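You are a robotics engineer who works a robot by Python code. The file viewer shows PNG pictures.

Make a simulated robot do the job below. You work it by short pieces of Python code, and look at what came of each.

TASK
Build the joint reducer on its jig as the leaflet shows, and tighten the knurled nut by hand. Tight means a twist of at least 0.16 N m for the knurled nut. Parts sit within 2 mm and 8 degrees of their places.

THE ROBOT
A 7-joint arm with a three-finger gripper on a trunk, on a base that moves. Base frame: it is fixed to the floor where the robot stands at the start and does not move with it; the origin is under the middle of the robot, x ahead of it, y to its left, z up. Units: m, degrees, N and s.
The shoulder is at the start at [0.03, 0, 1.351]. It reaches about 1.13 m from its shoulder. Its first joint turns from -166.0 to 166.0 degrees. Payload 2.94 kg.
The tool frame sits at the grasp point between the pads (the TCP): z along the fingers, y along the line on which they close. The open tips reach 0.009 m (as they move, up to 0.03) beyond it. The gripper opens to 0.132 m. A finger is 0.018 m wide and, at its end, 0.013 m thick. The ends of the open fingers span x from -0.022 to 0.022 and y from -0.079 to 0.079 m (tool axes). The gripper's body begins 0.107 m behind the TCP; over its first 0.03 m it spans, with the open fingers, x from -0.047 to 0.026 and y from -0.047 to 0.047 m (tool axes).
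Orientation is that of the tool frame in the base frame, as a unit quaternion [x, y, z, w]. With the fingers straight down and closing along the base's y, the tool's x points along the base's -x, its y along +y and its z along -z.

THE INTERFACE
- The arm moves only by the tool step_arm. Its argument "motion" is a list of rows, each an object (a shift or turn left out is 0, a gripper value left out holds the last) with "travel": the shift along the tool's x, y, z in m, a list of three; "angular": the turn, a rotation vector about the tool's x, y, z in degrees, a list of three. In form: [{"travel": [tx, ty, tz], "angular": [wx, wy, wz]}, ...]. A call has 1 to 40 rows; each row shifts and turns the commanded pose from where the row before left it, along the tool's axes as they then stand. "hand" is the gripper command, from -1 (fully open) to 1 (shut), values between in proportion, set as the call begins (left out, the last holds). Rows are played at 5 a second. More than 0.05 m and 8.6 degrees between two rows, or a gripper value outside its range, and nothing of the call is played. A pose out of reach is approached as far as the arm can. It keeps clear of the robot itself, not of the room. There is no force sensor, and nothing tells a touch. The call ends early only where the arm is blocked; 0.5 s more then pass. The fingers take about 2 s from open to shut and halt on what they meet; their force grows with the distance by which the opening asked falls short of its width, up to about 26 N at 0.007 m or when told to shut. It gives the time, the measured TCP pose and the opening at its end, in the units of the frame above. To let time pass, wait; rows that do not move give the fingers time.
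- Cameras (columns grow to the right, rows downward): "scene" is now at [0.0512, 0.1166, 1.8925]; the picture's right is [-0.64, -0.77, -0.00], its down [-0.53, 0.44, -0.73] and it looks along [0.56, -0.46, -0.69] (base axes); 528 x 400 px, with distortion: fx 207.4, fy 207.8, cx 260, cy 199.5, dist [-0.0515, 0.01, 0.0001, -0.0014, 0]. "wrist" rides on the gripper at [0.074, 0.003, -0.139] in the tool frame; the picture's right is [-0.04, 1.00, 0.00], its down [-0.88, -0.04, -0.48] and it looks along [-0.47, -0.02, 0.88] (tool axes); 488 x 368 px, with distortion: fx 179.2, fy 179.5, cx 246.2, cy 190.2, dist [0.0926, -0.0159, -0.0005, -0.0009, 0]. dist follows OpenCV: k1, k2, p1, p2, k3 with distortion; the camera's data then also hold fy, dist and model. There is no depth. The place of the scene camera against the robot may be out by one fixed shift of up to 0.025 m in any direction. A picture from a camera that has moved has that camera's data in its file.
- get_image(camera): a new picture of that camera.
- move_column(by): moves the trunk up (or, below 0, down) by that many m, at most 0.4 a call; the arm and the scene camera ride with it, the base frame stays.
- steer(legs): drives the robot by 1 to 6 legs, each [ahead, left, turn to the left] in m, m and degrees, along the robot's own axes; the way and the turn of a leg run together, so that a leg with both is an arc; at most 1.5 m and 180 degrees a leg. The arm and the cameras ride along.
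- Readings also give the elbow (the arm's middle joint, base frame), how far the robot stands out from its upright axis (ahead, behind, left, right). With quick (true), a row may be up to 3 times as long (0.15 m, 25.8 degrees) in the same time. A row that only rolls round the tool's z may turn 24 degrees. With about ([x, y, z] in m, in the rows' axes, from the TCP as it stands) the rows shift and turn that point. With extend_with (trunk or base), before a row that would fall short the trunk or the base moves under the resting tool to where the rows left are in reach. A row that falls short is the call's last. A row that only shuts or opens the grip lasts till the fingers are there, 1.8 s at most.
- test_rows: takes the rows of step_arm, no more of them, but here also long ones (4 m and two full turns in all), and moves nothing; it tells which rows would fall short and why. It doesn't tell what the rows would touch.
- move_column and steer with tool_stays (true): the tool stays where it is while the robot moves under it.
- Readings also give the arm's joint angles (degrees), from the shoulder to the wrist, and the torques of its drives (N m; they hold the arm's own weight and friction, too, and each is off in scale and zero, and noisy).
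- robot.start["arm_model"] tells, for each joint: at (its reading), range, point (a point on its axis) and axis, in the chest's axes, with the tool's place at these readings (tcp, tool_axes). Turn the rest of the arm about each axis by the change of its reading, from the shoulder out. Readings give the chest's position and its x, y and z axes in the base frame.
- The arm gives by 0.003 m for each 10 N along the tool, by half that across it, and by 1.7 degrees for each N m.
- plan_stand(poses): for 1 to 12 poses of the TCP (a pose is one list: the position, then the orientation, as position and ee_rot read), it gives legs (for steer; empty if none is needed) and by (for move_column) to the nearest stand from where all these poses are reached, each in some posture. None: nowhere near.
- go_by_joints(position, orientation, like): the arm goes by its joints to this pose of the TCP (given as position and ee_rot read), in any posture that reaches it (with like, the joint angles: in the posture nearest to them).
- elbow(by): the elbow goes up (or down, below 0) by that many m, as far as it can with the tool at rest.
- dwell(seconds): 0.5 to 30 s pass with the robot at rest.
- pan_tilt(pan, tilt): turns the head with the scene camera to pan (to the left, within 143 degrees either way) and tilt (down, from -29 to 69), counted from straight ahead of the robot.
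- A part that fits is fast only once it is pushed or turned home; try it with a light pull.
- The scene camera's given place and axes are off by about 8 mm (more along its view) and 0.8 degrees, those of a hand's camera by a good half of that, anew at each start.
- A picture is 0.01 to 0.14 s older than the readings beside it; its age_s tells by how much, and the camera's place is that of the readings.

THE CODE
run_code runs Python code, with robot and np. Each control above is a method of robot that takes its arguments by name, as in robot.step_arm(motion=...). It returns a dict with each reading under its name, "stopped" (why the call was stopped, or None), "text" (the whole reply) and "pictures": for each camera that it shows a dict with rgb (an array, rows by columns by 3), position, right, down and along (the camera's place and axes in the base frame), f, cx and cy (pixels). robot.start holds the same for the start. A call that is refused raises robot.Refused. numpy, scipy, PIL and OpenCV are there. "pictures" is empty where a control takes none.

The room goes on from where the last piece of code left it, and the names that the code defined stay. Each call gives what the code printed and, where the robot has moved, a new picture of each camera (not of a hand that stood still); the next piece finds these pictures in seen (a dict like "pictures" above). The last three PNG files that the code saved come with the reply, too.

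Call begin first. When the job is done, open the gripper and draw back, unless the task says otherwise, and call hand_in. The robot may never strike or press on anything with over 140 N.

Request:
begin()

```text
The code runs in /workdir/runs/start0.
time: 0.0
position: [-0.2257, -0.4419, 1.1838]
ee_rot: [0.0, 1.0, 0.0, 0.001]
grip_width: 0.1318
joint angles: [120.1, 12.6, 19.4, 106.6, 0.0, 41.3, -120.1]
joint torques: [2.97, -24.49, -19.38, -9.95, -0.17, 0.18, 0.35]
elbow: [-0.0708, -0.1769, 1.7369]
trunk travel left (down, up): [-0.415, 0.125]
robot x, y, heading: [-0.0022, 0.004, -0.2]
stands out: [0.27, 0.322, 0.27, 0.53]
chest position: [-0.0026, -0.0036, 1.3499]
chest axes: [[1.0, 0.0, 0.0014], [0.0, 1.0, 0.0024], [-0.0014, -0.0024, 1.0]]
head pan, tilt: [-39.4, 43.2]
at 0 s; pictures: scene, wrist
```

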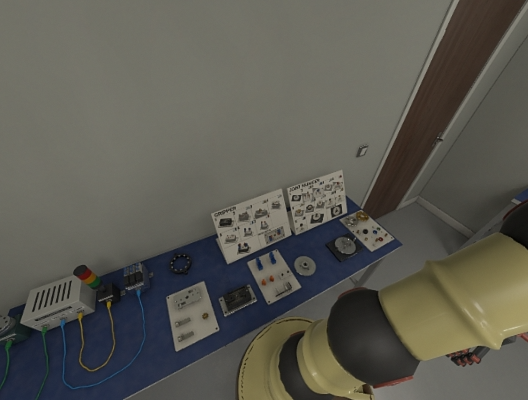

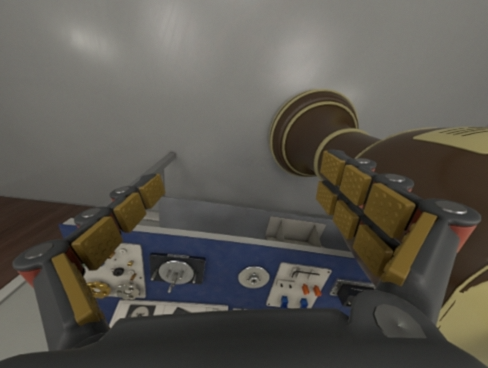

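```python
import json, cv2
from PIL import Image
s=robot.start
for k,v in s.items():
    if k=='pictures':
        for c,p in v.items():
            print(c,{kk:(vv if kk!='rgb' else vv.shape) for kk,vv in p.items()})
    else: print(k,v)
im=s['pictures']['scene']['rgb']
Image.fromarray(im[150:360,150:420]).resize((1350,1050),Image.BICUBIC).save('a.png')
```

```text
stopped None
text time: 0.0
position: [-0.2257, -0.4419, 1.1838]
ee_rot: [0.0, 1.0, 0.0, 0.001]
grip_width: 0.1318
joint angles: [120.1, 12.6, 19.4, 106.6, 0.0, 41.3, -120.1]
joint torques: [2.97, -24.49, -19.38, -9.95, -0.17, 0.18, 0.35]
elbow: [-0.0708, -0.1769, 1.7369]
trunk travel left (down, up): [-0.415, 0.125]
robot x, y, heading: [-0.0022, 0.004, -0.2]
stands out: [0.27, 0.322, 0.27, 0.53]
chest position: [-0.0026, -0.0036, 1.3499]
chest axes: [[1.0, 0.0, 0.0014], [0.0, 1.0, 0.0024], [-0.0014, -0.0024, 1.0]]
head pan, tilt: [-39.4, 43.2]
time 0.0
position [-0.2257, -0.4419, 1.1838]
ee_rot [0.0, 1.0, 0.0, 0.001]
grip_width 0.1318
joint angles [120.1, 12.6, 19.4, 106.6, 0.0, 41.3, -120.1]
joint torques [2.97, -24.49, -19.38, -9.95, -0.17, 0.18, 0.35]
elbow [-0.0708, -0.1769, 1.7369]
trunk travel left (down, up) [-0.415, 0.125]
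robot x, y, heading [-0.0022, 0.004, -0.2]
stands out [0.27, 0.322, 0.27, 0.53]
chest position [-0.0026, -0.0036, 1.3499]
chest axes [[1.0, 0.0, 0.0014], [0.0, 1.0, 0.0024], [-0.0014, -0.0024, 1.0]]
head pan, tilt [-39.4, 43.2]
scene {'position': array([0.0512, 0.1166, 1.8925]), 'right': array([-0.6354, -0.7722, -0.0027]), 'down': array([-0.528 ,  0.437 , -0.7282]), 'along': array([ 0.5635, -0.4613, -0.6854]), 'f': 207.4, 'cx': 260.0, 'cy': 199.5, 'fy': 207.8, 'dist': array([-0.0515,  0.01  ,  0.0001, -0.0014,  0.    ]), 'model': 'radial', 'age_s': 0.029, 'rgb': (400, 528, 3)}
wrist {'position': array([-0.3   , -0.4389,  1.3221]), 'right': array([4.220e-02, 9.991e-01, 3.000e-04]), 'down': array([ 0.8782, -0.0373,  0.4767]), 'along': array([ 0.4763, -0.0198, -0.8791]), 'f': 179.2, 'cx': 246.2, 'cy': 190.2, 'fy': 179.5, 'dist': array([ 0.0926, -0.0159, -0.0005, -0.0009,  0.    ]), 'model': 'radial', 'age_s': 0.024, 'rgb': (368, 488, 3)}
arm_model {'at': [120.13, 12.58, 19.41, 106.63, 0.02, 41.3, -120.15], 'range': [[-164.0, 164.0], [-84.0, 118.0], [-26.0, 95.0], [2.0, 147.0], [-164.0, 164.0], [-115.0, 115.0], [-172.0, 172.0]], 'point': [[0.0316, 0.0028, -0.177], [0.0319, 0.0032, 0.001], [0.0077, -0.0384, 0.2194], [-0.0692, -0.171, 0.3874], [-0.1288, -0.2737, 0.3161], [-0.2222, -0.4346, 0.106], [-0.2224, -0.4349, 0.036]], 'axis': [[-0.0014, -0.0024, -1.0], [0.8649, -0.502, 0.0], [0.8649, -0.502, 0.0], [0.8649, -0.502, 0.0], [-0.3328, -0.5735, -0.7486], [0.8647, -0.5022, 0.0003], [-0.0018, -0.0037, -1.0]], 'slides': [False, False, False, False, False, False, False], 'tcp': [-0.2227, -0.4356, -0.162], 'tool_axes': [[-1.0, 0.0, 0.0018], [0.0, 1.0, -0.0037], [-0.0018, -0.0037, -1.0]]}
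at 0 s; pictures: a.png
```

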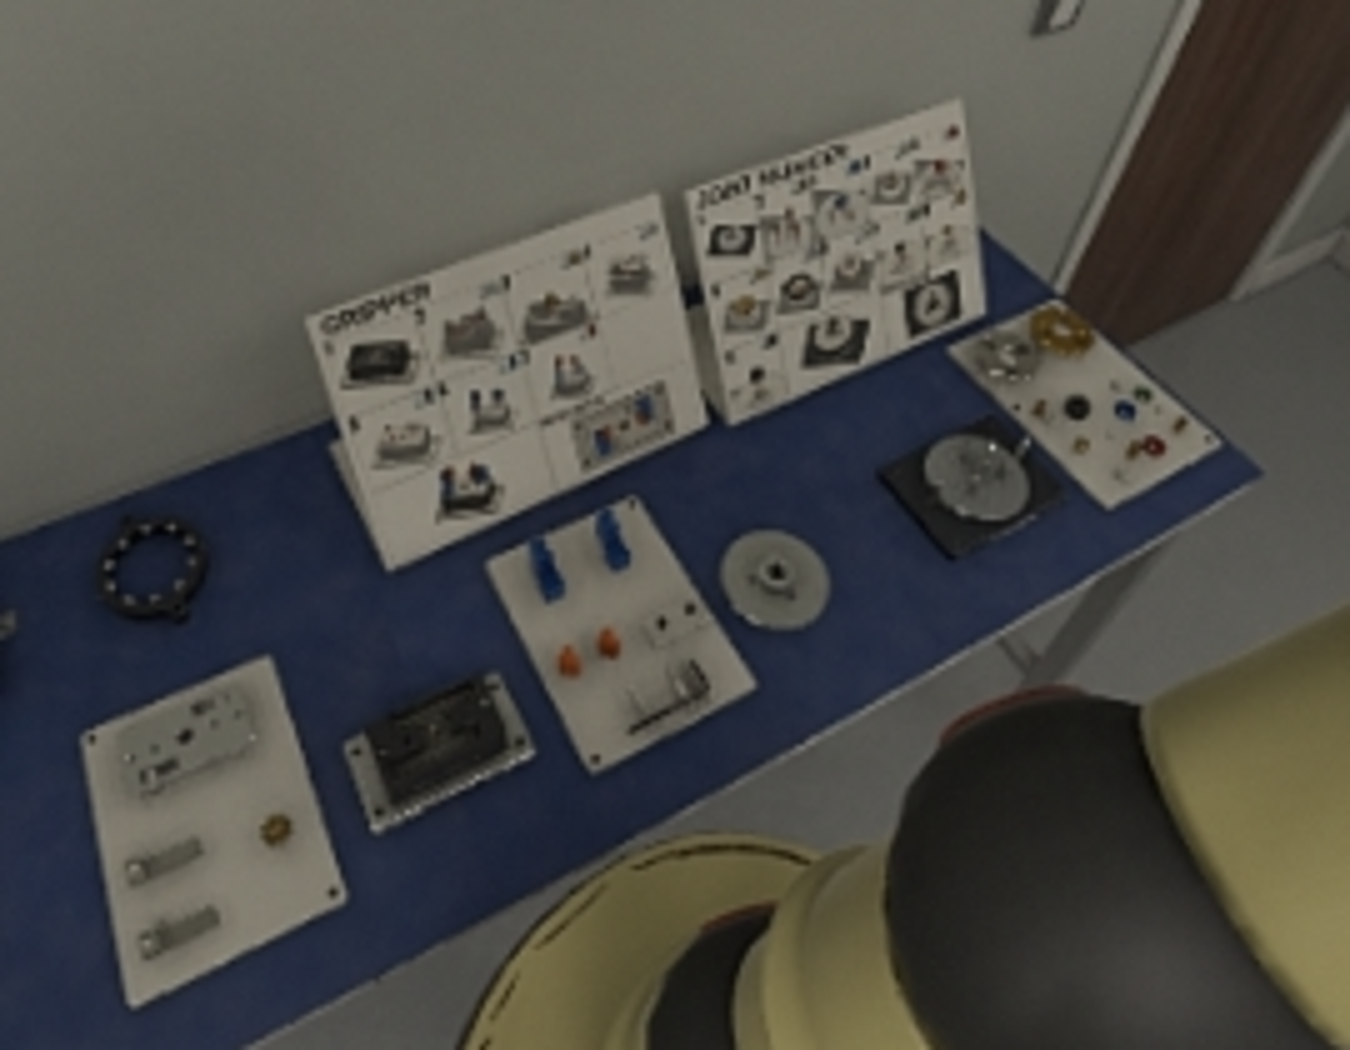

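```python
from scipy.spatial.transform import Rotation as Rot
def Kof(p): return np.array([[p['f'],0,p['cx']],[0,p.get('fy',p['f']),p['cy']],[0,0,1.]])
def Rof(p):
    R=np.array([p['right'],p['down'],p['along']]).T
    u,_,vt=np.linalg.svd(R); return u@vt
def ray(p,u,v):
    q=cv2.undistortPointsIter(np.array([[[u,v]]],float),Kof(p),np.array(p['dist'],float),None,None,(cv2.TERM_CRITERIA_COUNT|cv2.TERM_CRITERIA_EPS,100,1e-9))[0,0]
    d=Rof(p)@np.array([q[0],q[1],1]); return np.array(p['position'],float),d/np.linalg.norm(d)
def onz(p,u,v,z):
    o,d=ray(p,u,v); return o+d*(z-o[2])/d[2]
def proj(p,P):
    P=np.atleast_2d(np.array(P,float)); c=(P-np.array(p['position']))@Rof(p)
    x=c[:,0]/c[:,2]; y=c[:,1]/c[:,2]; k1,k2,p1,p2,k3=p['dist']; r2=x*x+y*y
    f=1+k1*r2+k2*r2*r2+k3*r2**3
    xd=x*f+2*p1*x*y+p2*(r2+2*x*x); yd=y*f+p1*(r2+2*y*y)+2*p2*x*y
    return np.stack([p['f']*xd+p['cx'],p.get('fy',p['f'])*yd+p['cy']],1)
def tri(obs):
    A=np.zeros((3,3));b=np.zeros(3);rs=[]
    for p,u,v in obs:
        o,d=ray(p,u,v);M=np.eye(3)-np.outer(d,d);A+=M;b+=M@o;rs.append((o,M))
    X=np.linalg.solve(A,b); return X,[round(float(np.linalg.norm(M@(X-o))),4) for o,M in rs]
np.set_printoptions(precision=4,suppress=True,linewidth=150)
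S0=s['pictures']['scene'];W0=s['pictures']['wrist']
print(tri([(S0,345,245),(W0,176,271)]))
print(tri([(S0,305,265),(W0,254,277)]))
for n,(u,v) in dict(cornerR=(402,244),leafBL=(296,235),leafBR=(347,213),trayA=(339,219),trayB=(361,210),trayC=(394,238),trayD=(372,251),ring=(180,263),edge=(225,347),back=(160,255)).items():
    print(n,onz(S0,u,v,0.76))
Image.fromarray(W0['rgb'][190:330,50:380]).resize((1320,560),Image.BICUBIC).save('a.png')
```

```text
(array([ 0.2739, -0.7192,  0.8636]), [0.0036, 0.0036])
(array([ 0.34  , -0.4365,  0.8565]), [0.0019, 0.0019])
cornerR [ 0.0508 -1.0982  0.76  ]
leafBL [ 0.5572 -0.6111  0.76  ]
leafBR [ 0.4512 -1.0557  0.76  ]
trayA [ 0.4548 -0.9582  0.76  ]
trayB [ 0.3994 -1.1666  0.76  ]
trayC [ 0.1091 -1.1047  0.76  ]
trayD [ 0.1552 -0.8931  0.76  ]
ring [0.8582 0.085  0.76  ]
edge [0.3202 0.1072 0.76  ]
back [0.9905 0.1605 0.76  ]
at 0 s; pictures: a.png
```

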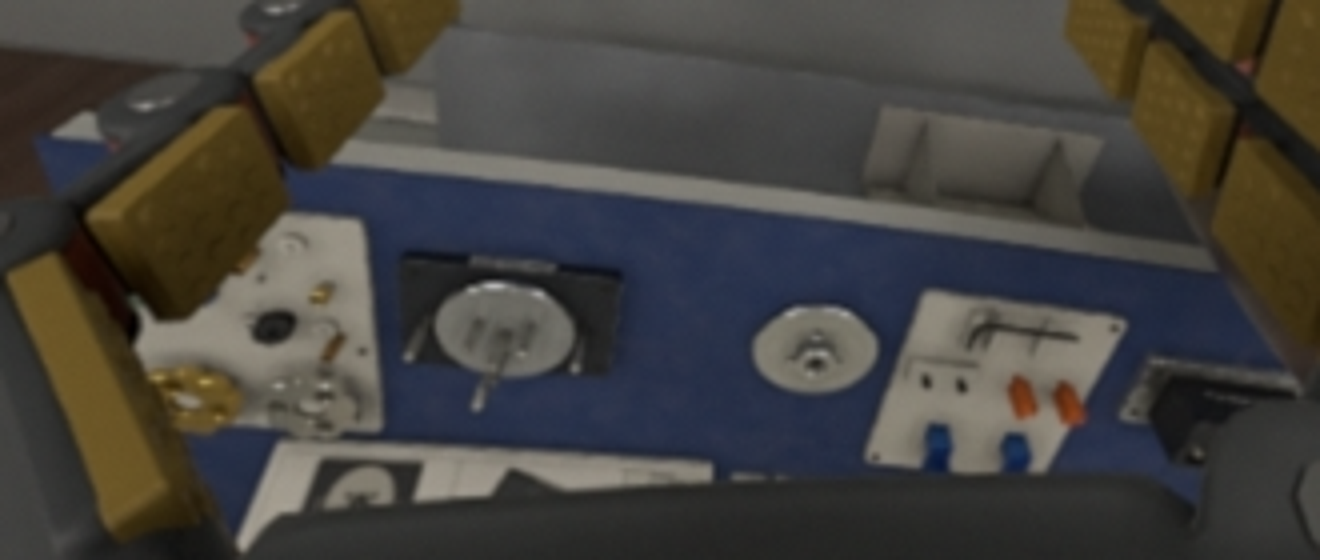

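```python
for n,(u,v) in dict(cornerR=(402.5,244.5),leafBL=(296,235),leafBR=(347,213),trayA=(339,219),trayB=(361,210),trayC=(394,238),trayD=(372,251),ring=(180,263),edge=(225,347),edge2=(130,395),back=(160,255),back2=(347,196),jig=(345,248),disc=(305,266)).items():
    print(n,onz(S0,u,v,0.84))
print(onz(W0,60,224,.84),onz(W0,350,256,.84))
```

```text
cornerR [ 0.0471 -1.0111  0.84  ]
leafBL [ 0.5215 -0.5597  0.84  ]
leafBR [ 0.4229 -0.9729  0.84  ]
trayA [ 0.4262 -0.8823  0.84  ]
trayB [ 0.3748 -1.076   0.84  ]
trayC [ 0.105  -1.0184  0.84  ]
trayD [ 0.1479 -0.8218  0.84  ]
ring [0.8012 0.0872 0.84  ]
edge [0.3012 0.1079 0.84  ]
edge2 [0.3946 0.4762 0.84  ]
back [0.9241 0.1574 0.84  ]
back2 [ 0.5243 -1.1264  0.84  ]
jig [ 0.2655 -0.7154  0.84  ]
disc [ 0.3415 -0.4427  0.84  ]
[ 0.0572 -1.039   0.84  ] [ 0.2505 -0.0819  0.84  ]
at 0 s; pictures: none, as the robot has not moved
```

```python
ims=[]
for pan,tilt in [(-100,55),(-140,50),(30,45),(110,50)]:
    r=robot.pan_tilt(pan=pan,tilt=tilt)
    p=r['pictures'].get('scene') or robot.get_image(camera='scene')['pictures']['scene']
    ims.append(p['rgb'])
print(r['text'])
Image.fromarray(np.vstack([np.hstack(ims[:2]),np.hstack(ims[2:])])).save('a.png')
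```

```text
time: 8.1
position: [-0.2256, -0.4416, 1.1841]
ee_rot: [0.0, 1.0, 0.0, 0.001]
grip_width: 0.1318
joint angles: [120.1, 12.6, 19.4, 106.6, 0.0, 41.4, -120.2]
joint torques: [2.91, -23.93, -19.09, -10.86, -0.1, -0.01, 0.19]
elbow: [-0.0708, -0.1769, 1.7369]
trunk travel left (down, up): [-0.415, 0.125]
robot x, y, heading: [-0.0022, 0.004, -0.2]
stands out: [0.27, 0.322, 0.308, 0.529]
chest position: [-0.0026, -0.0035, 1.3499]
chest axes: [[1.0, 0.0, 0.0014], [0.0, 1.0, 0.0023], [-0.0014, -0.0023, 1.0]]
head pan, tilt: [110.0, 50.1]
at 8 s; pictures: scene, wrist, a.png
```

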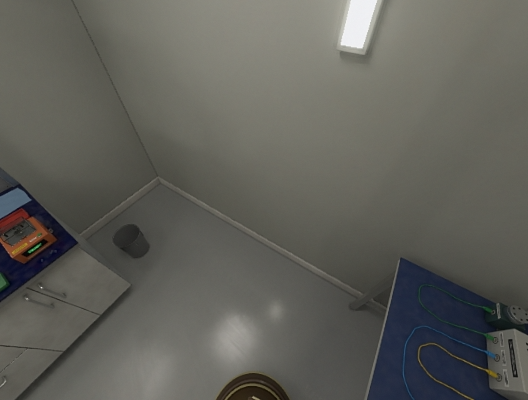

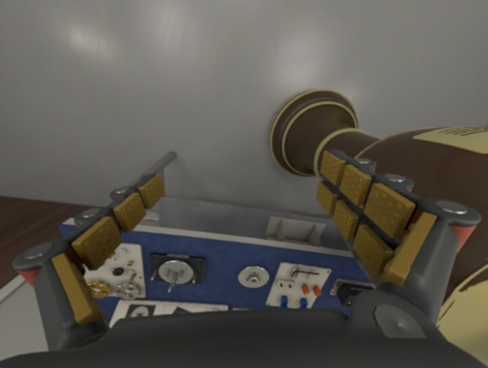

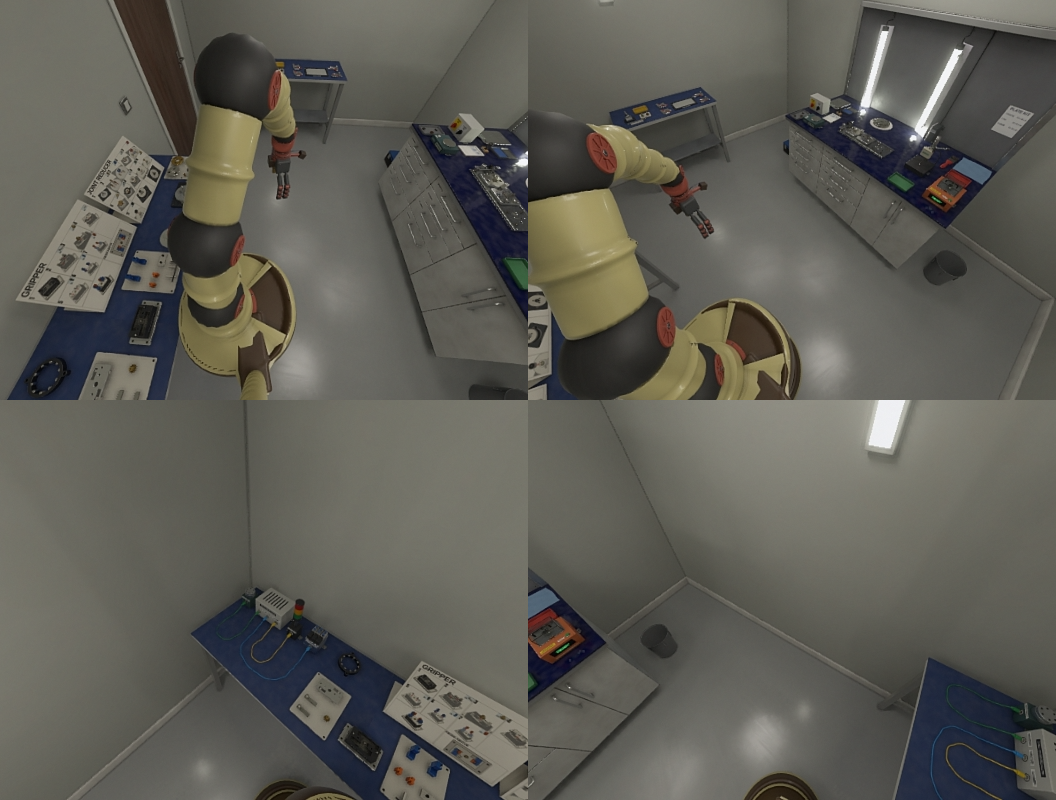

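```python
r=robot.pan_tilt(pan=-10,tilt=50)
r=robot.steer(legs=[[-0.13,0,0],[0,0,-12.6],[0,-0.55,0]])
print(r['text'])
```

```text
time: 16.3
position: [-0.5759, -0.9157, 1.1829]
ee_rot: [0.117, 0.993, 0.001, 0.001]
grip_width: 0.1318
joint angles: [120.3, 12.4, 19.4, 106.8, 0.1, 41.4, -120.3]
joint torques: [2.36, -24.1, -19.58, -10.69, -0.15, 0.19, 0.3]
elbow: [-0.3641, -0.6907, 1.7353]
trunk travel left (down, up): [-0.415, 0.125]
robot x, y, heading: [-0.2539, -0.5381, -13.3]
stands out: [0.27, 0.322, 0.27, 0.53]
chest position: [-0.2567, -0.544, 1.3489]
chest axes: [[0.973, -0.231, 0.0014], [0.231, 0.9729, 0.004], [-0.0022, -0.0036, 1.0]]
head pan, tilt: [-9.9, 50.1]
at 16 s; pictures: scene, wrist
```

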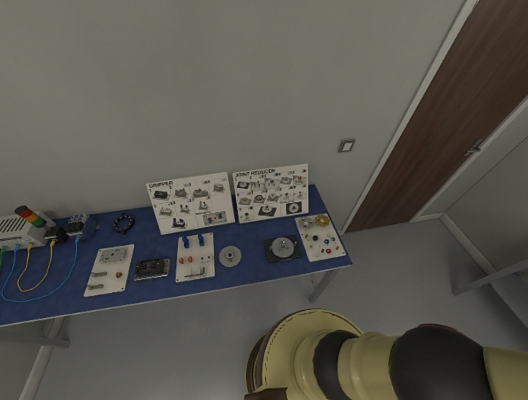

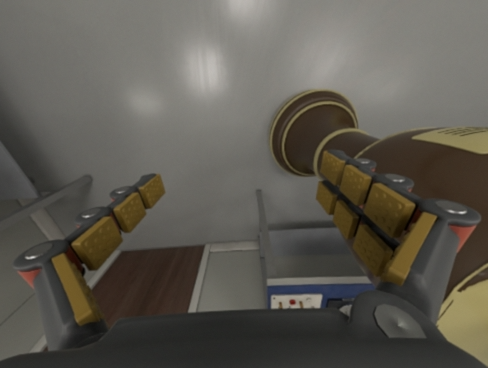

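```python
TH=np.radians(-12.8)
RB=Rot.from_euler('z',TH).as_matrix()   # bench -> base
def B2W(p): return RB@np.array(p,float)
def W2B(p): return (RB.T@np.array(p,float).T).T
DOWN=np.array([[-1,0,0],[0,1,0],[0,0,-1.]])
def Rz(a): return Rot.from_euler('z',a,degrees=True).as_matrix()
def Ry(a): return Rot.from_euler('y',a,degrees=True).as_matrix()
def Rx(a): return Rot.from_euler('x',a,degrees=True).as_matrix()
def ori(yaw=0,pitch=0,roll=0):
    # bench-frame tool orientation. pitch>0 : fingers lean forward (away from camera side)
    return Rz(yaw)@Ry(-pitch)@Rx(roll)@DOWN
last=None
def upd(r):
    global last
    last=r; return r
def pose(r=None):
    r=r or last
    return W2B(r['position']), RB.T@Rot.from_quat(r['ee_rot']).as_matrix()
def gj(p,R,like=None):
    kw=dict(position=B2W(p).tolist(),orientation=Rot.from_matrix(RB@R).as_quat().tolist())
    if like is not None: kw['like']=like
    return upd(robot.go_by_joints(**kw))
def st(r=None):
    r=r or last; p,R=pose(r)
    print('t',r['time'],'p',p,'rv',Rot.from_matrix(R@DOWN.T).as_euler('ZYX',degrees=True).round(2),'w',r['grip_width'],'q',r['joint angles'],'stop',r['stopped'])
upd(r); st()
print(W2B([-0.2539,-0.5381,0]))
gj([-0.05,-1.1,1.2],ori(-45)); st()
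gj([0.36,-0.66,1.2],ori(0)); st()
```

```text
t 16.3 p [-0.3587 -1.0205  1.1829] rv [-0.64 -0.1   0.13] w 0.1318 q [120.3, 12.4, 19.4, 106.8, 0.1, 41.4, -120.3] stop None
[-0.1284 -0.581   0.    ]
t 19.3 p [-0.0486 -1.1005  1.199 ] rv [-44.84   0.1   -0.06] w 0.1318 q [84.1, 11.6, 19.0, 104.3, -0.1, 45.0, -39.7] stop None
t 24.0 p [ 0.36   -0.6596  1.2005] rv [0.17 0.13 0.1 ] w 0.1318 q [9.3, 3.4, 22.2, 111.1, 0.2, 43.3, -10.2] stop None
at 24 s; pictures: scene, wrist
```

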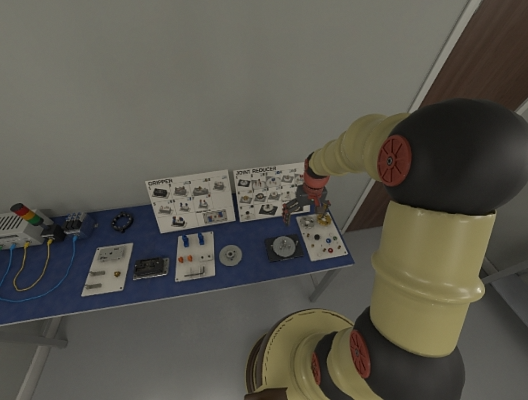

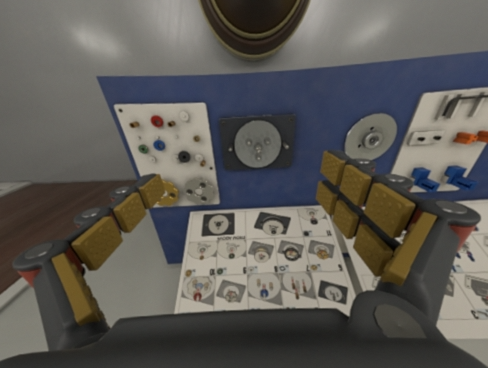

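```python
def PB(p):
    q=dict(p)
    for k in ['position','right','down','along']: q[k]=W2B(p[k])
    return q
cmd=None
def sync():
    global cmd
    cmd=pose()
def rows_to(p0,R0,p1,R1,step=0.03,astep=7):
    d=np.array(p1,float)-p0; rv=Rot.from_matrix(R0.T@R1).as_rotvec()
    n=int(max(1,np.ceil(np.linalg.norm(d)/step-1e-9),np.ceil(np.degrees(np.linalg.norm(rv))/astep-1e-9)))
    rows=[];R=R0
    for i in range(n):
        rows.append(dict(travel=(R.T@(d/n)).tolist(),angular=np.degrees(rv/n).tolist()))
        R=R@Rot.from_rotvec(rv/n).as_matrix()
    return rows
def mv(p=None,R=None,step=0.03,astep=7,hand=None,quiet=False,pad=0):
    global cmd
    p0,R0=cmd
    p=p0 if p is None else np.array(p,float); R=R0 if R is None else R
    rows=rows_to(p0,R0,p,R,step,astep)+[dict(travel=[0,0,0])]*pad
    for i in range(0,len(rows),40):
        kw=dict(motion=rows[i:i+40])
        if hand is not None: kw['hand']=hand
        r=upd(robot.step_arm(**kw))
        if r['stopped']:
            print('STOPPED',r['text']); sync(); return r
    cmd=(p,R)
    if not quiet: st()
    return r
def snap(c='wrist'):
    r=robot.get_image(camera=c); p=PB(r['pictures'][c]); p['tool']=pose(r) if 'position' in r else pose(); return p
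def crop(p,x0,y0,x1,y1,k=4,name='a.png',flip=False,gain=1.0):
    im=p['rgb'] if isinstance(p,dict) else p
    im=np.clip(im[y0:y1,x0:x1].astype(float)*gain,0,255).astype(np.uint8)
    im=cv2.resize(im,None,fx=k,fy=k,interpolation=cv2.INTER_CUBIC)
    if flip: im=im[::-1,::-1]
    Image.fromarray(np.ascontiguousarray(im)).save(name)
W1=snap();S1=snap('scene');S0b=PB(S0)
print(W1['tool'],W1['position'])
print('BL',tri([(S0b,296,235),(W1,322,205.5)]))
print('BR',tri([(S0b,347,213),(W1,190,211)]))
print('TL',tri([(S0b,287,187.5),(S1,233,171)]))
print('TR',tri([(S0b,342,169.5),(S1,308,163)]))
print('jig',tri([(S0b,345,245),(W1,258,143)]))
print('trayD',tri([(S0b,372,251),(W1,206,102)]))
print('trayC',tri([(S0b,394,238),(W1,114.5,104)]))
print('corner',tri([(S0b,402.5,244.5),(W1,97,76)]))
crop(W1,90,60,400,320,4,flip=True)
```

```text
(array([ 0.36  , -0.6596,  1.2005]), array([[-1.    , -0.003 , -0.0022],
       [-0.003 ,  1.    ,  0.0018],
       [ 0.0022,  0.0018, -1.    ]])) [ 0.2864 -0.6579  1.3392]
BL (array([ 0.6227, -0.4248,  0.8469]), [0.0051, 0.0051])
BR (array([ 0.6309, -0.861 ,  0.8326]), [0.0012, 0.0012])
TL (array([ 0.766 , -0.4179,  1.13  ]), [0.002, 0.002])
TR (array([ 0.7552, -0.8239,  1.1327]), [0.0031, 0.0031])
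jig (array([ 0.4101, -0.629 ,  0.8736]), [0.0099, 0.0099])
trayD (array([ 0.3111, -0.7474,  0.8684]), [0.0076, 0.0076])
trayC (array([ 0.3133, -0.9501,  0.8663]), [0.0096, 0.0096])
corner (array([ 0.2604, -0.969 ,  0.8555]), [0.0097, 0.0097])
at 24 s; pictures: a.png
```

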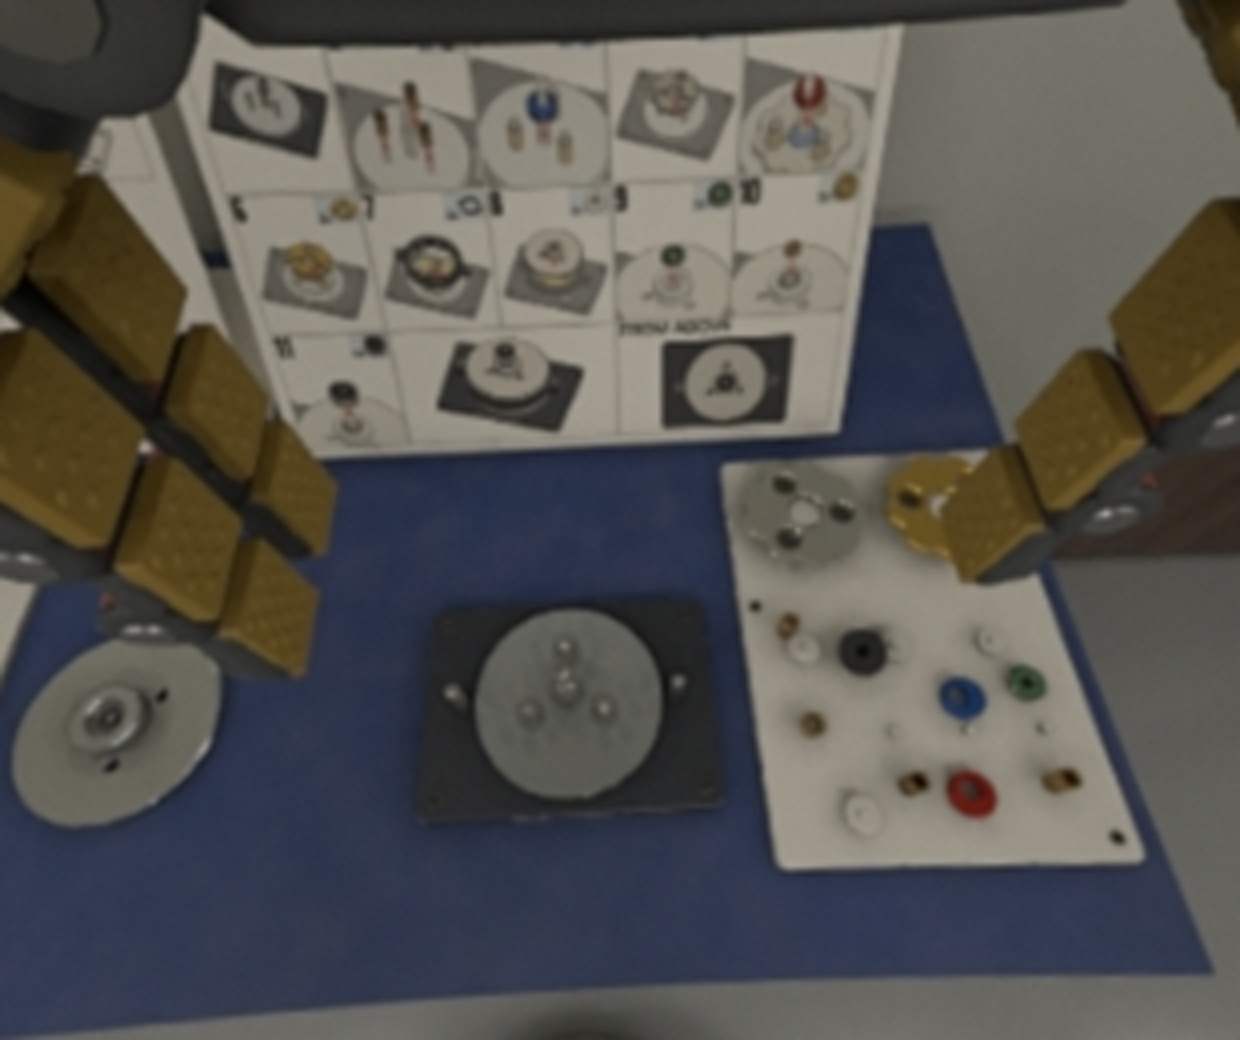

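```python
CAM=np.array([0.074,0.003,-0.139])
def camto(c,R,**k): return mv(np.array(c)-R@CAM,R,**k)
sync()
R=ori(0,50)
print(np.array([0.42,-0.64,1.15])-R@CAM)
camto([0.40,-0.64,1.15],R)
W2=snap()
crop(W2,0,0,488,368,3,flip=True)
```

```text
[ 0.574  -0.643   1.1173]
t 26.9 p [ 0.5553 -0.6447  1.1178] rv [ -0.04 -50.26  -0.19] w 0.1318 q [7.7, -20.9, 92.3, 67.8, 146.2, 11.4, -152.0] stop None
at 27 s; pictures: scene, wrist, a.png
```

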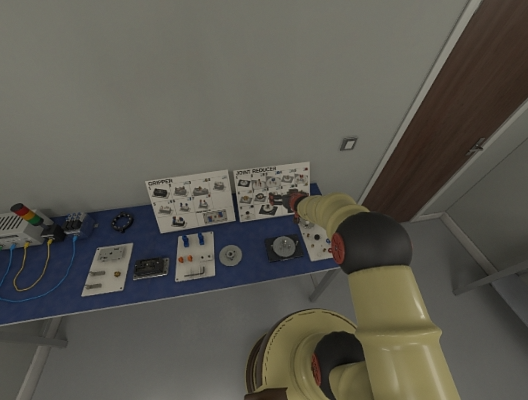

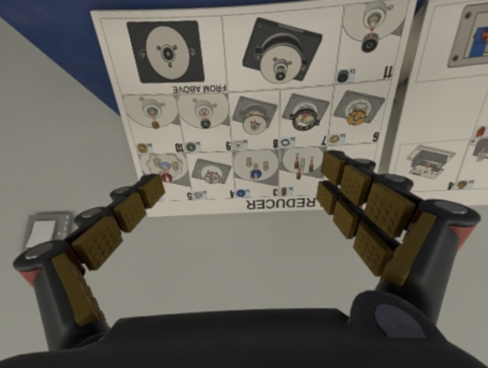

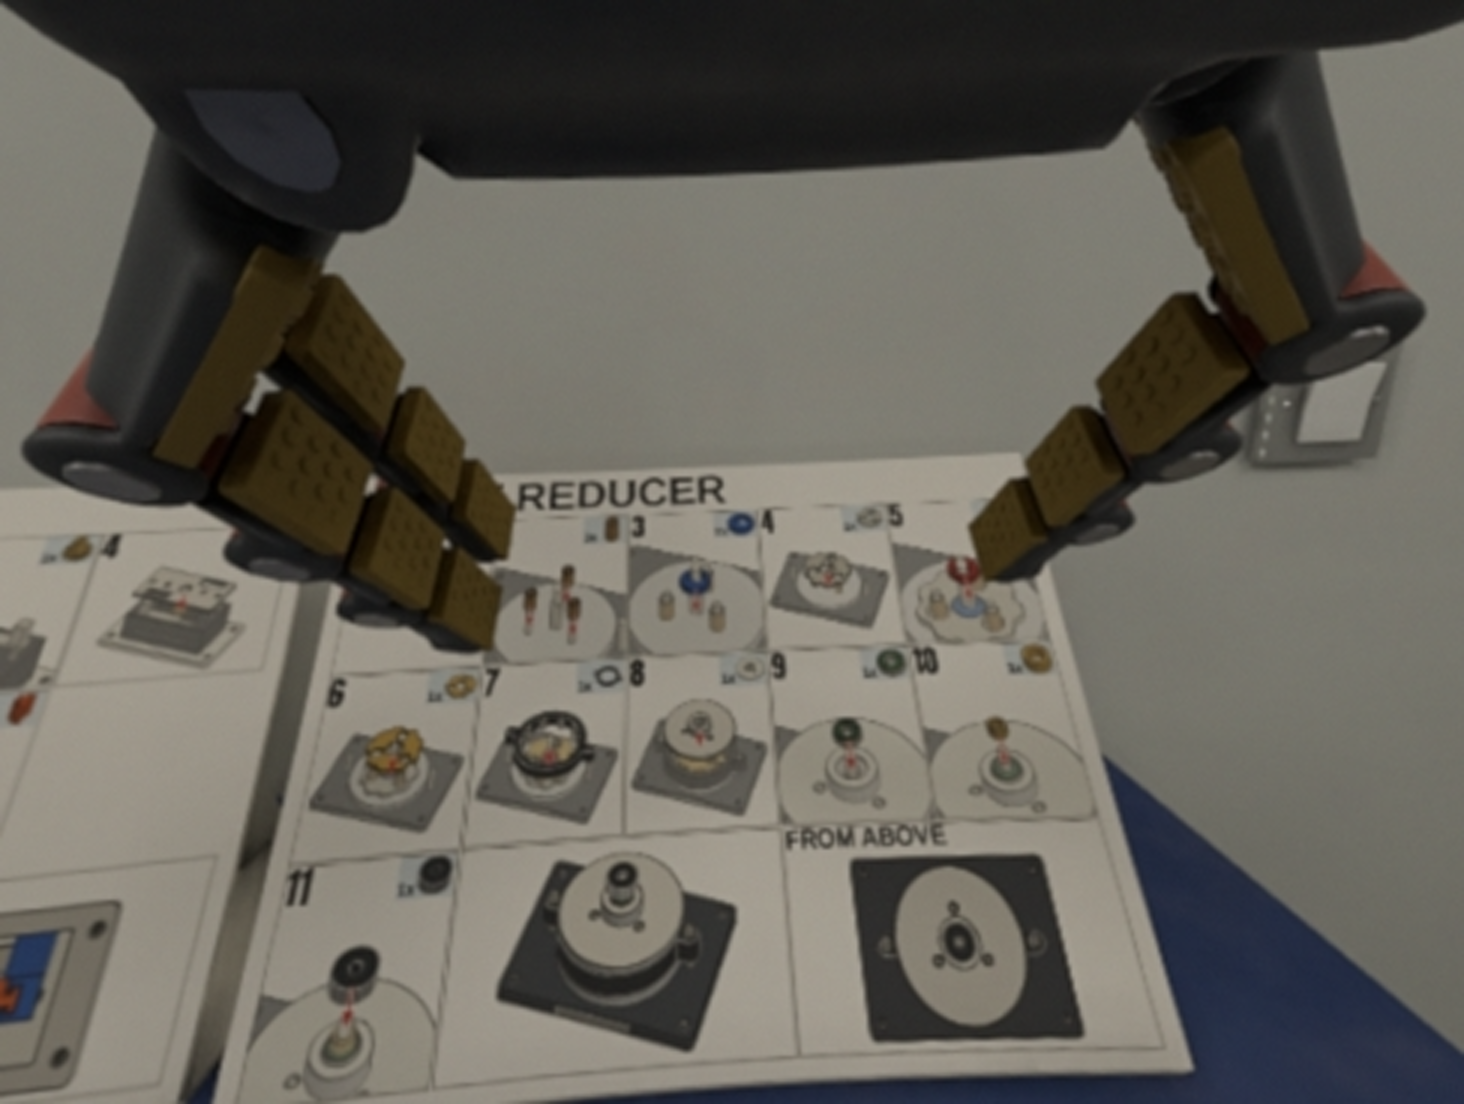

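```python
f1=lambda X,Y:(400-X/4-0.5,320-Y/4-0.5)
f2=lambda X,Y:(488-X/3-0.5,368-Y/3-0.5)
pairs=[((840,433),(1194,1071)),((619,432),(800,1055)),((410,443),(434,1087)),((542,105),(695,581)),((721,194),(890,661)),((845,186),(1037,657)),((343,208),(461,686)),((375,345),(434,873)),((672,257),(847,731)),((725,383),(959,942)),((809,95),(962,570)),((411,95),(568,577))]
P=[]
for a,b in pairs:
    X,e=tri([(W1,*f1(*a)),(W2,*f2(*b))]);P.append(X);print(X,e)
P=np.array(P);c=P.mean(0);n=np.linalg.svd(P-c)[2][2];n*=-np.sign(n[0]);print(c,n,(P-c)@n)
LC,LN=c,n
def onplane(p,u,v,c,n):
    o,d=ray(p,u,v);return o+d*((c-o)@n)/(d@n)
print(onplane(W2,*f2(1020,453),c,n))
```

```text
[ 0.6177 -0.857   0.8445] [0.0038, 0.0038]
[ 0.6479 -0.6777  0.8154] [0.0038, 0.0038]
[ 0.6191 -0.5053  0.8524] [0.0029, 0.0029]
[ 0.7446 -0.6298  1.0475] [0.0002, 0.0002]
[ 0.7175 -0.7501  0.9993] [0.0012, 0.0012]
[ 0.7092 -0.833   1.0051] [0.0032, 0.0032]
[ 0.7122 -0.4896  0.9992] [0.002, 0.002]
[ 0.6559 -0.4948  0.9271] [0.0028, 0.0028]
[ 0.6963 -0.7174  0.966 ] [0.0015, 0.0015]
[ 0.649  -0.7627  0.8774] [0.0032, 0.0032]
[ 0.736  -0.8005  1.0517] [0.0017, 0.0017]
[ 0.7461 -0.5474  1.0536] [0.0009, 0.0009]
[ 0.6876 -0.6721  0.9533] [-0.8824 -0.0081  0.4705] [ 0.012  -0.0297  0.0116 -0.0062 -0.004   0.0066 -0.0016  0.0143 -0.0013 -0.0009  0.0047 -0.0053]
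[ 0.7786 -0.8569  1.1207]
at 27 s; pictures: none, as the robot has not moved
```

```python
LN=np.array([-0.8824,0,0.4705]);LN/=np.linalg.norm(LN);LU=np.array([LN[2],0,-LN[0]]);LR=np.array([0,-1.,0])
def lp(a,b,h=0): return np.array([0.6876,-0.64,0.9533])+a*LR+b*LU+h*LN
def rect(p,o,ex,ey,x0,x1,y0,y1,res):
    xs=np.arange(x0,x1,res);ys=np.arange(y1,y0,-res);X,Y=np.meshgrid(xs,ys)
    P=np.array(o)+X.reshape(-1,1)*np.array(ex)+Y.reshape(-1,1)*np.array(ey)
    uv=proj(p,P).astype(np.float32)
    c=(P-p['position'])@Rof(p); bad=(c[:,2]<=0)|((c[:,0]**2+c[:,1]**2)>3.2*c[:,2]**2); uv[bad]=-10
    return cv2.remap(p['rgb'],uv[:,0].reshape(X.shape),uv[:,1].reshape(X.shape),cv2.INTER_CUBIC)
def sharp(im,s=3,a=1.0,gain=1.0):
    f=im.astype(np.float32); g=cv2.GaussianBlur(f,(0,0),s); return np.clip((f+a*(f-g))*gain,0,255).astype(np.uint8)
LV={}
R=ori(0,55)
for a in [-0.12,0.0,0.13]:
    mv(lp(a,0.19,0.04),R); LV[a,0]=snap()
for i,a in enumerate([-0.12,0.0,0.13]):
    Image.fromarray(sharp(rect(LV[a,0],lp(0,0),LR,LU,a-0.12,a+0.12,-0.02,0.18,0.0002),4,1,1.3)).save(f'l{i}.png')
```

```text
t 28.6 p [ 0.6802 -0.5657  1.1343] rv [  0.   -52.86   0.98] w 0.1318 q [-1.8, -4.7, 93.6, 38.3, 164.4, 0.3, -163.7] stop None
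t 29.9 p [ 0.6817 -0.6832  1.131 ] rv [  0.11 -52.8    1.05] w 0.1318 q [10.2, 6.5, 71.6, 57.7, 129.8, 12.7, -137.1] stop None
t 31.9 p [ 0.6841 -0.8134  1.13  ] rv [  0.02 -52.81   0.97] w 0.1318 q [22.3, 18.6, 57.6, 60.8, 110.9, 20.5, -126.5] stop None
at 32 s; pictures: scene, wrist, l0.png, l1.png, l2.png
```

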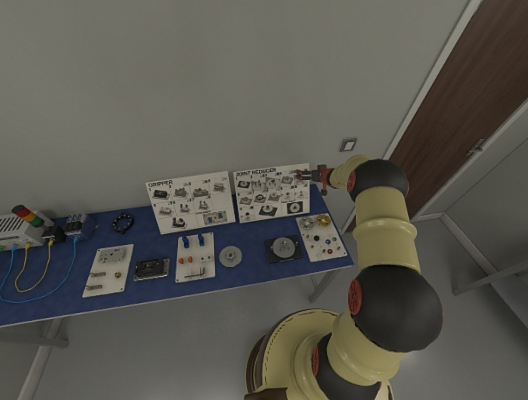

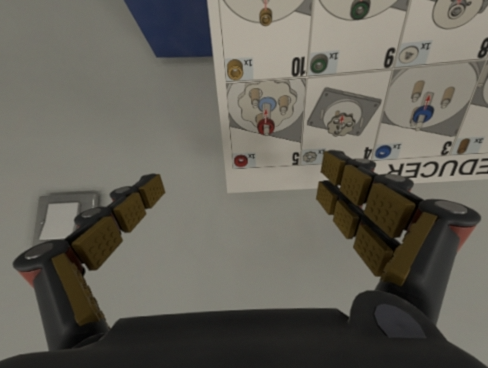

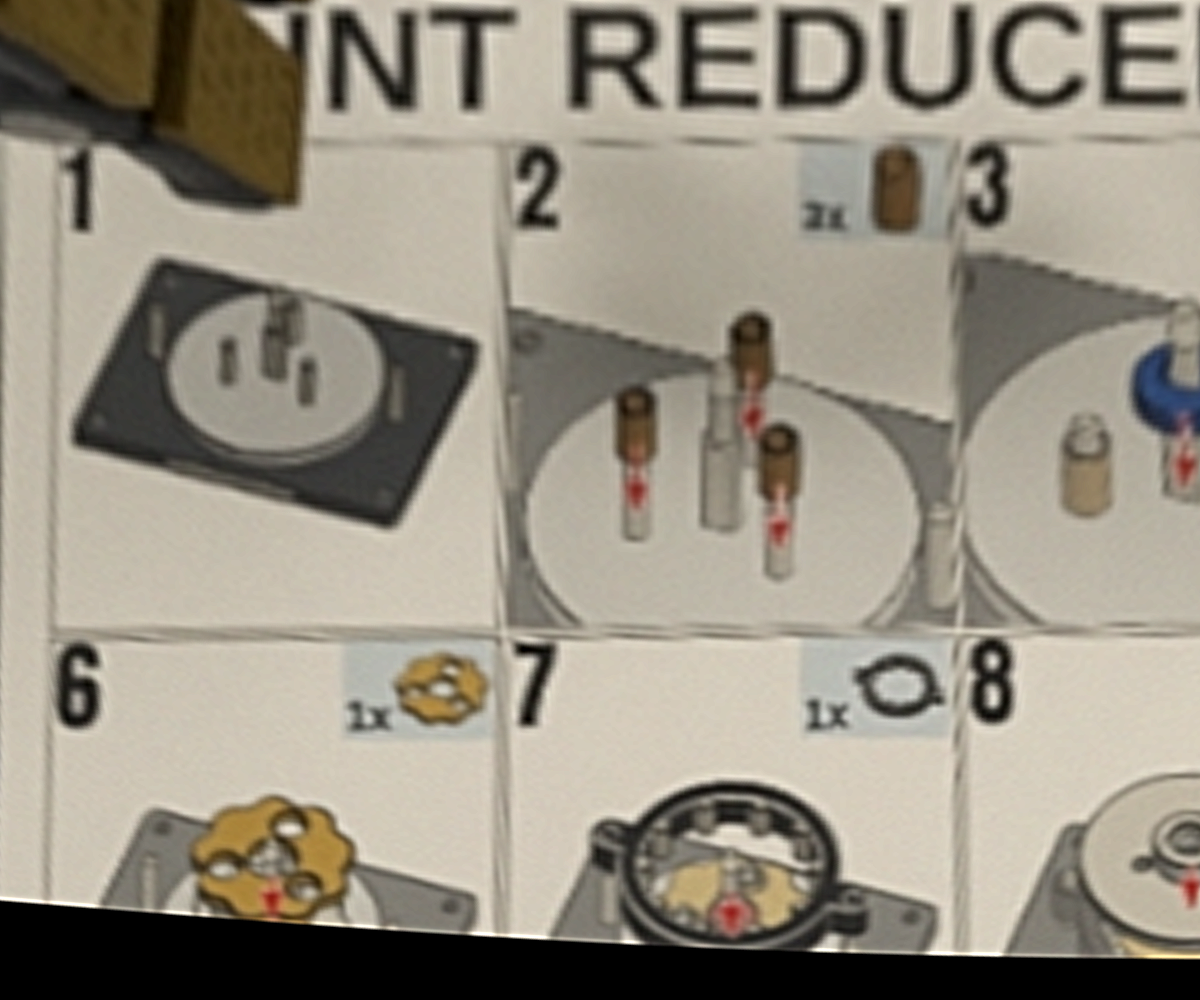

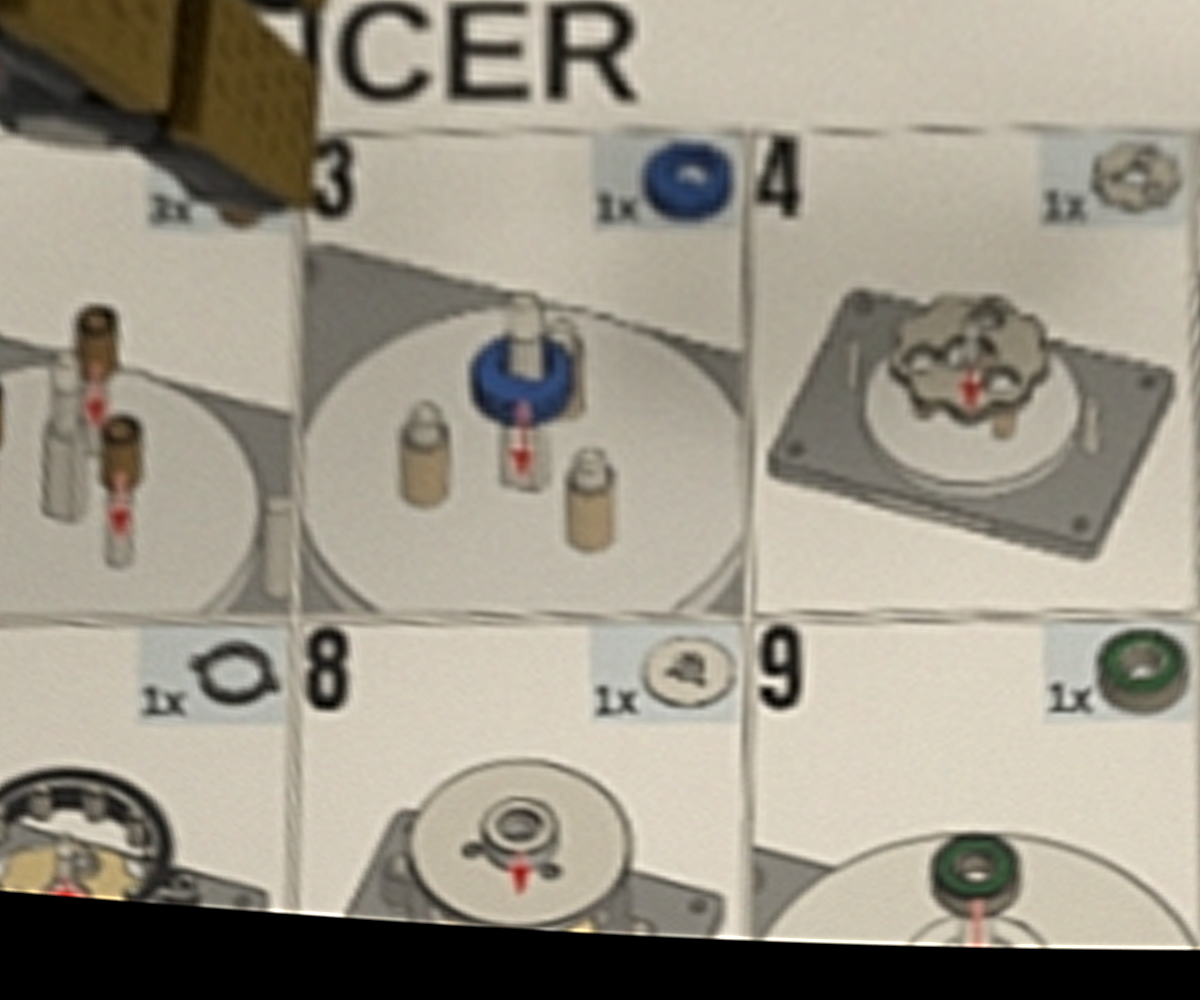

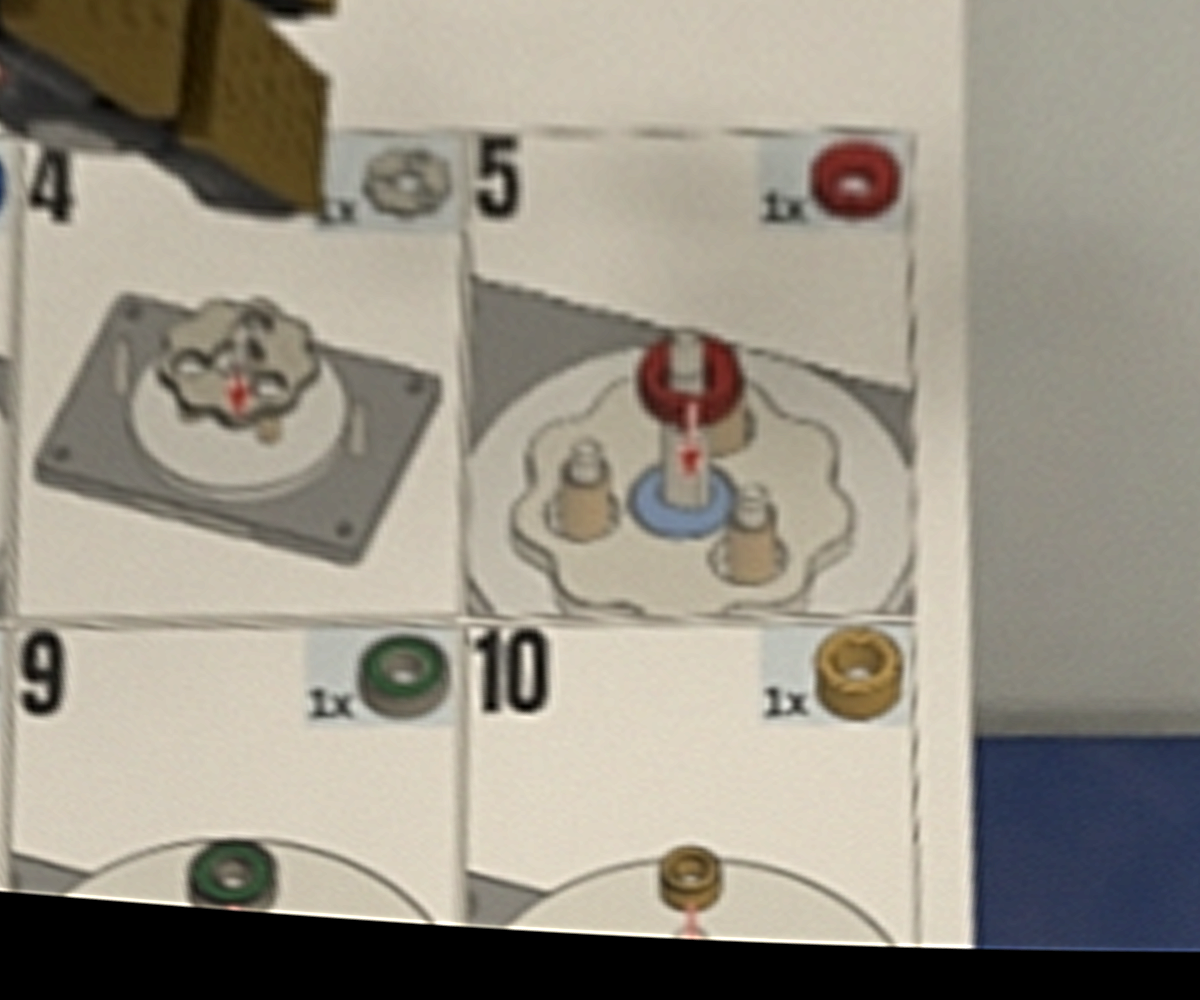

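```python
print(last['text']); print(list(last.keys()))
def mv(p=None,R=None,step=0.03,astep=7,hand=None,quiet=False,pad=0):
    global cmd
    p0,R0=cmd
    p=p0 if p is None else np.array(p,float); R=R0 if R is None else R
    rows=rows_to(p0,R0,p,R,step,astep)+[dict(travel=[0,0,0])]*pad
    for i in range(0,len(rows),40):
        kw=dict(motion=rows[i:i+40])
        if hand is not None: kw['hand']=hand
        r=upd(robot.step_arm(**kw))
        if r['stopped'] or 'short' in r['text']:
            print('STOPPED',r['text']); sync(); raise RuntimeError('stopped')
    cmd=(p,R)
    pm,Rm=pose(); e=np.linalg.norm(pm-p); ea=np.degrees(Rot.from_matrix(Rm.T@R).magnitude())
    if not quiet: st()
    if e>0.008 or ea>3: print('OFF',e,ea,r['text']); raise RuntimeError('off')
    return r
sync()
R=ori(0,42)
mv(lp(0.13,0.07,0.05),R); LV[0.13,1]=snap()
for a in [0.0,-0.11]:
    mv(lp(a,0.07,0.05),R); LV[a,1]=snap()
for i,a in enumerate([-0.11,0.0,0.13]):
    Image.fromarray(sharp(rect(LV[a,1],lp(0,0),LR,LU,a-0.12,a+0.12,-0.15,0.06,0.0002),4,1,1.3)).save(f'l{i}.png')
```

```text
time: 31.9
position: [0.4869, -0.9448, 1.13]
ee_rot: [0.096, 0.891, -0.042, 0.443]
grip_width: 0.1318
joint angles: [22.3, 18.6, 57.6, 60.8, 110.9, 20.5, -126.5]
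joint torques: [2.35, -31.77, -24.89, -11.72, 0.5, 1.09, 0.42]
elbow: [0.0156, -0.7186, 1.57]
joints allow a turn about the tool's z of: [320.0, -90.0]
trunk travel left (down, up): [-0.408, 0.132]
robot x, y, heading: [-0.2537, -0.5377, -13.3]
stands out: [0.834, 0.29, 0.272, 0.316]
chest position: [-0.2476, -0.5418, 1.3445]
chest axes: [[0.9729, -0.2311, -0.0054], [0.2311, 0.9729, 0.0011], [0.005, -0.0023, 1.0]]
head pan, tilt: [-9.9, 50.1]
['stopped', 'text', 'time', 'position', 'ee_rot', 'grip_width', 'joint angles', 'joint torques', 'elbow', "joints allow a turn about the tool's z of", 'trunk travel left (down, up)', 'robot x, y, heading', 'stands out', 'chest position', 'chest axes', 'head pan, tilt', 'pictures']
t 33.9 p [ 0.6772 -0.7695  1.0384] rv [  0.08 -42.22   0.11] w 0.1318 q [17.2, 28.4, 52.9, 61.1, 105.7, 12.4, -119.4] stop None
t 36.1 p [ 0.6759 -0.64    1.039 ] rv [ -0.01 -42.23   0.02] w 0.1318 q [5.2, 17.6, 71.4, 50.6, 114.5, 4.4, -118.8] stop None
t 38.1 p [ 0.6761 -0.5304  1.0376] rv [ -0.01 -42.23   0.02] w 0.1318 q [-5.4, 13.4, 81.0, 41.2, 123.1, -3.7, -119.7] stop None
at 38 s; pictures: scene, wrist, l0.png, l1.png, l2.png
```

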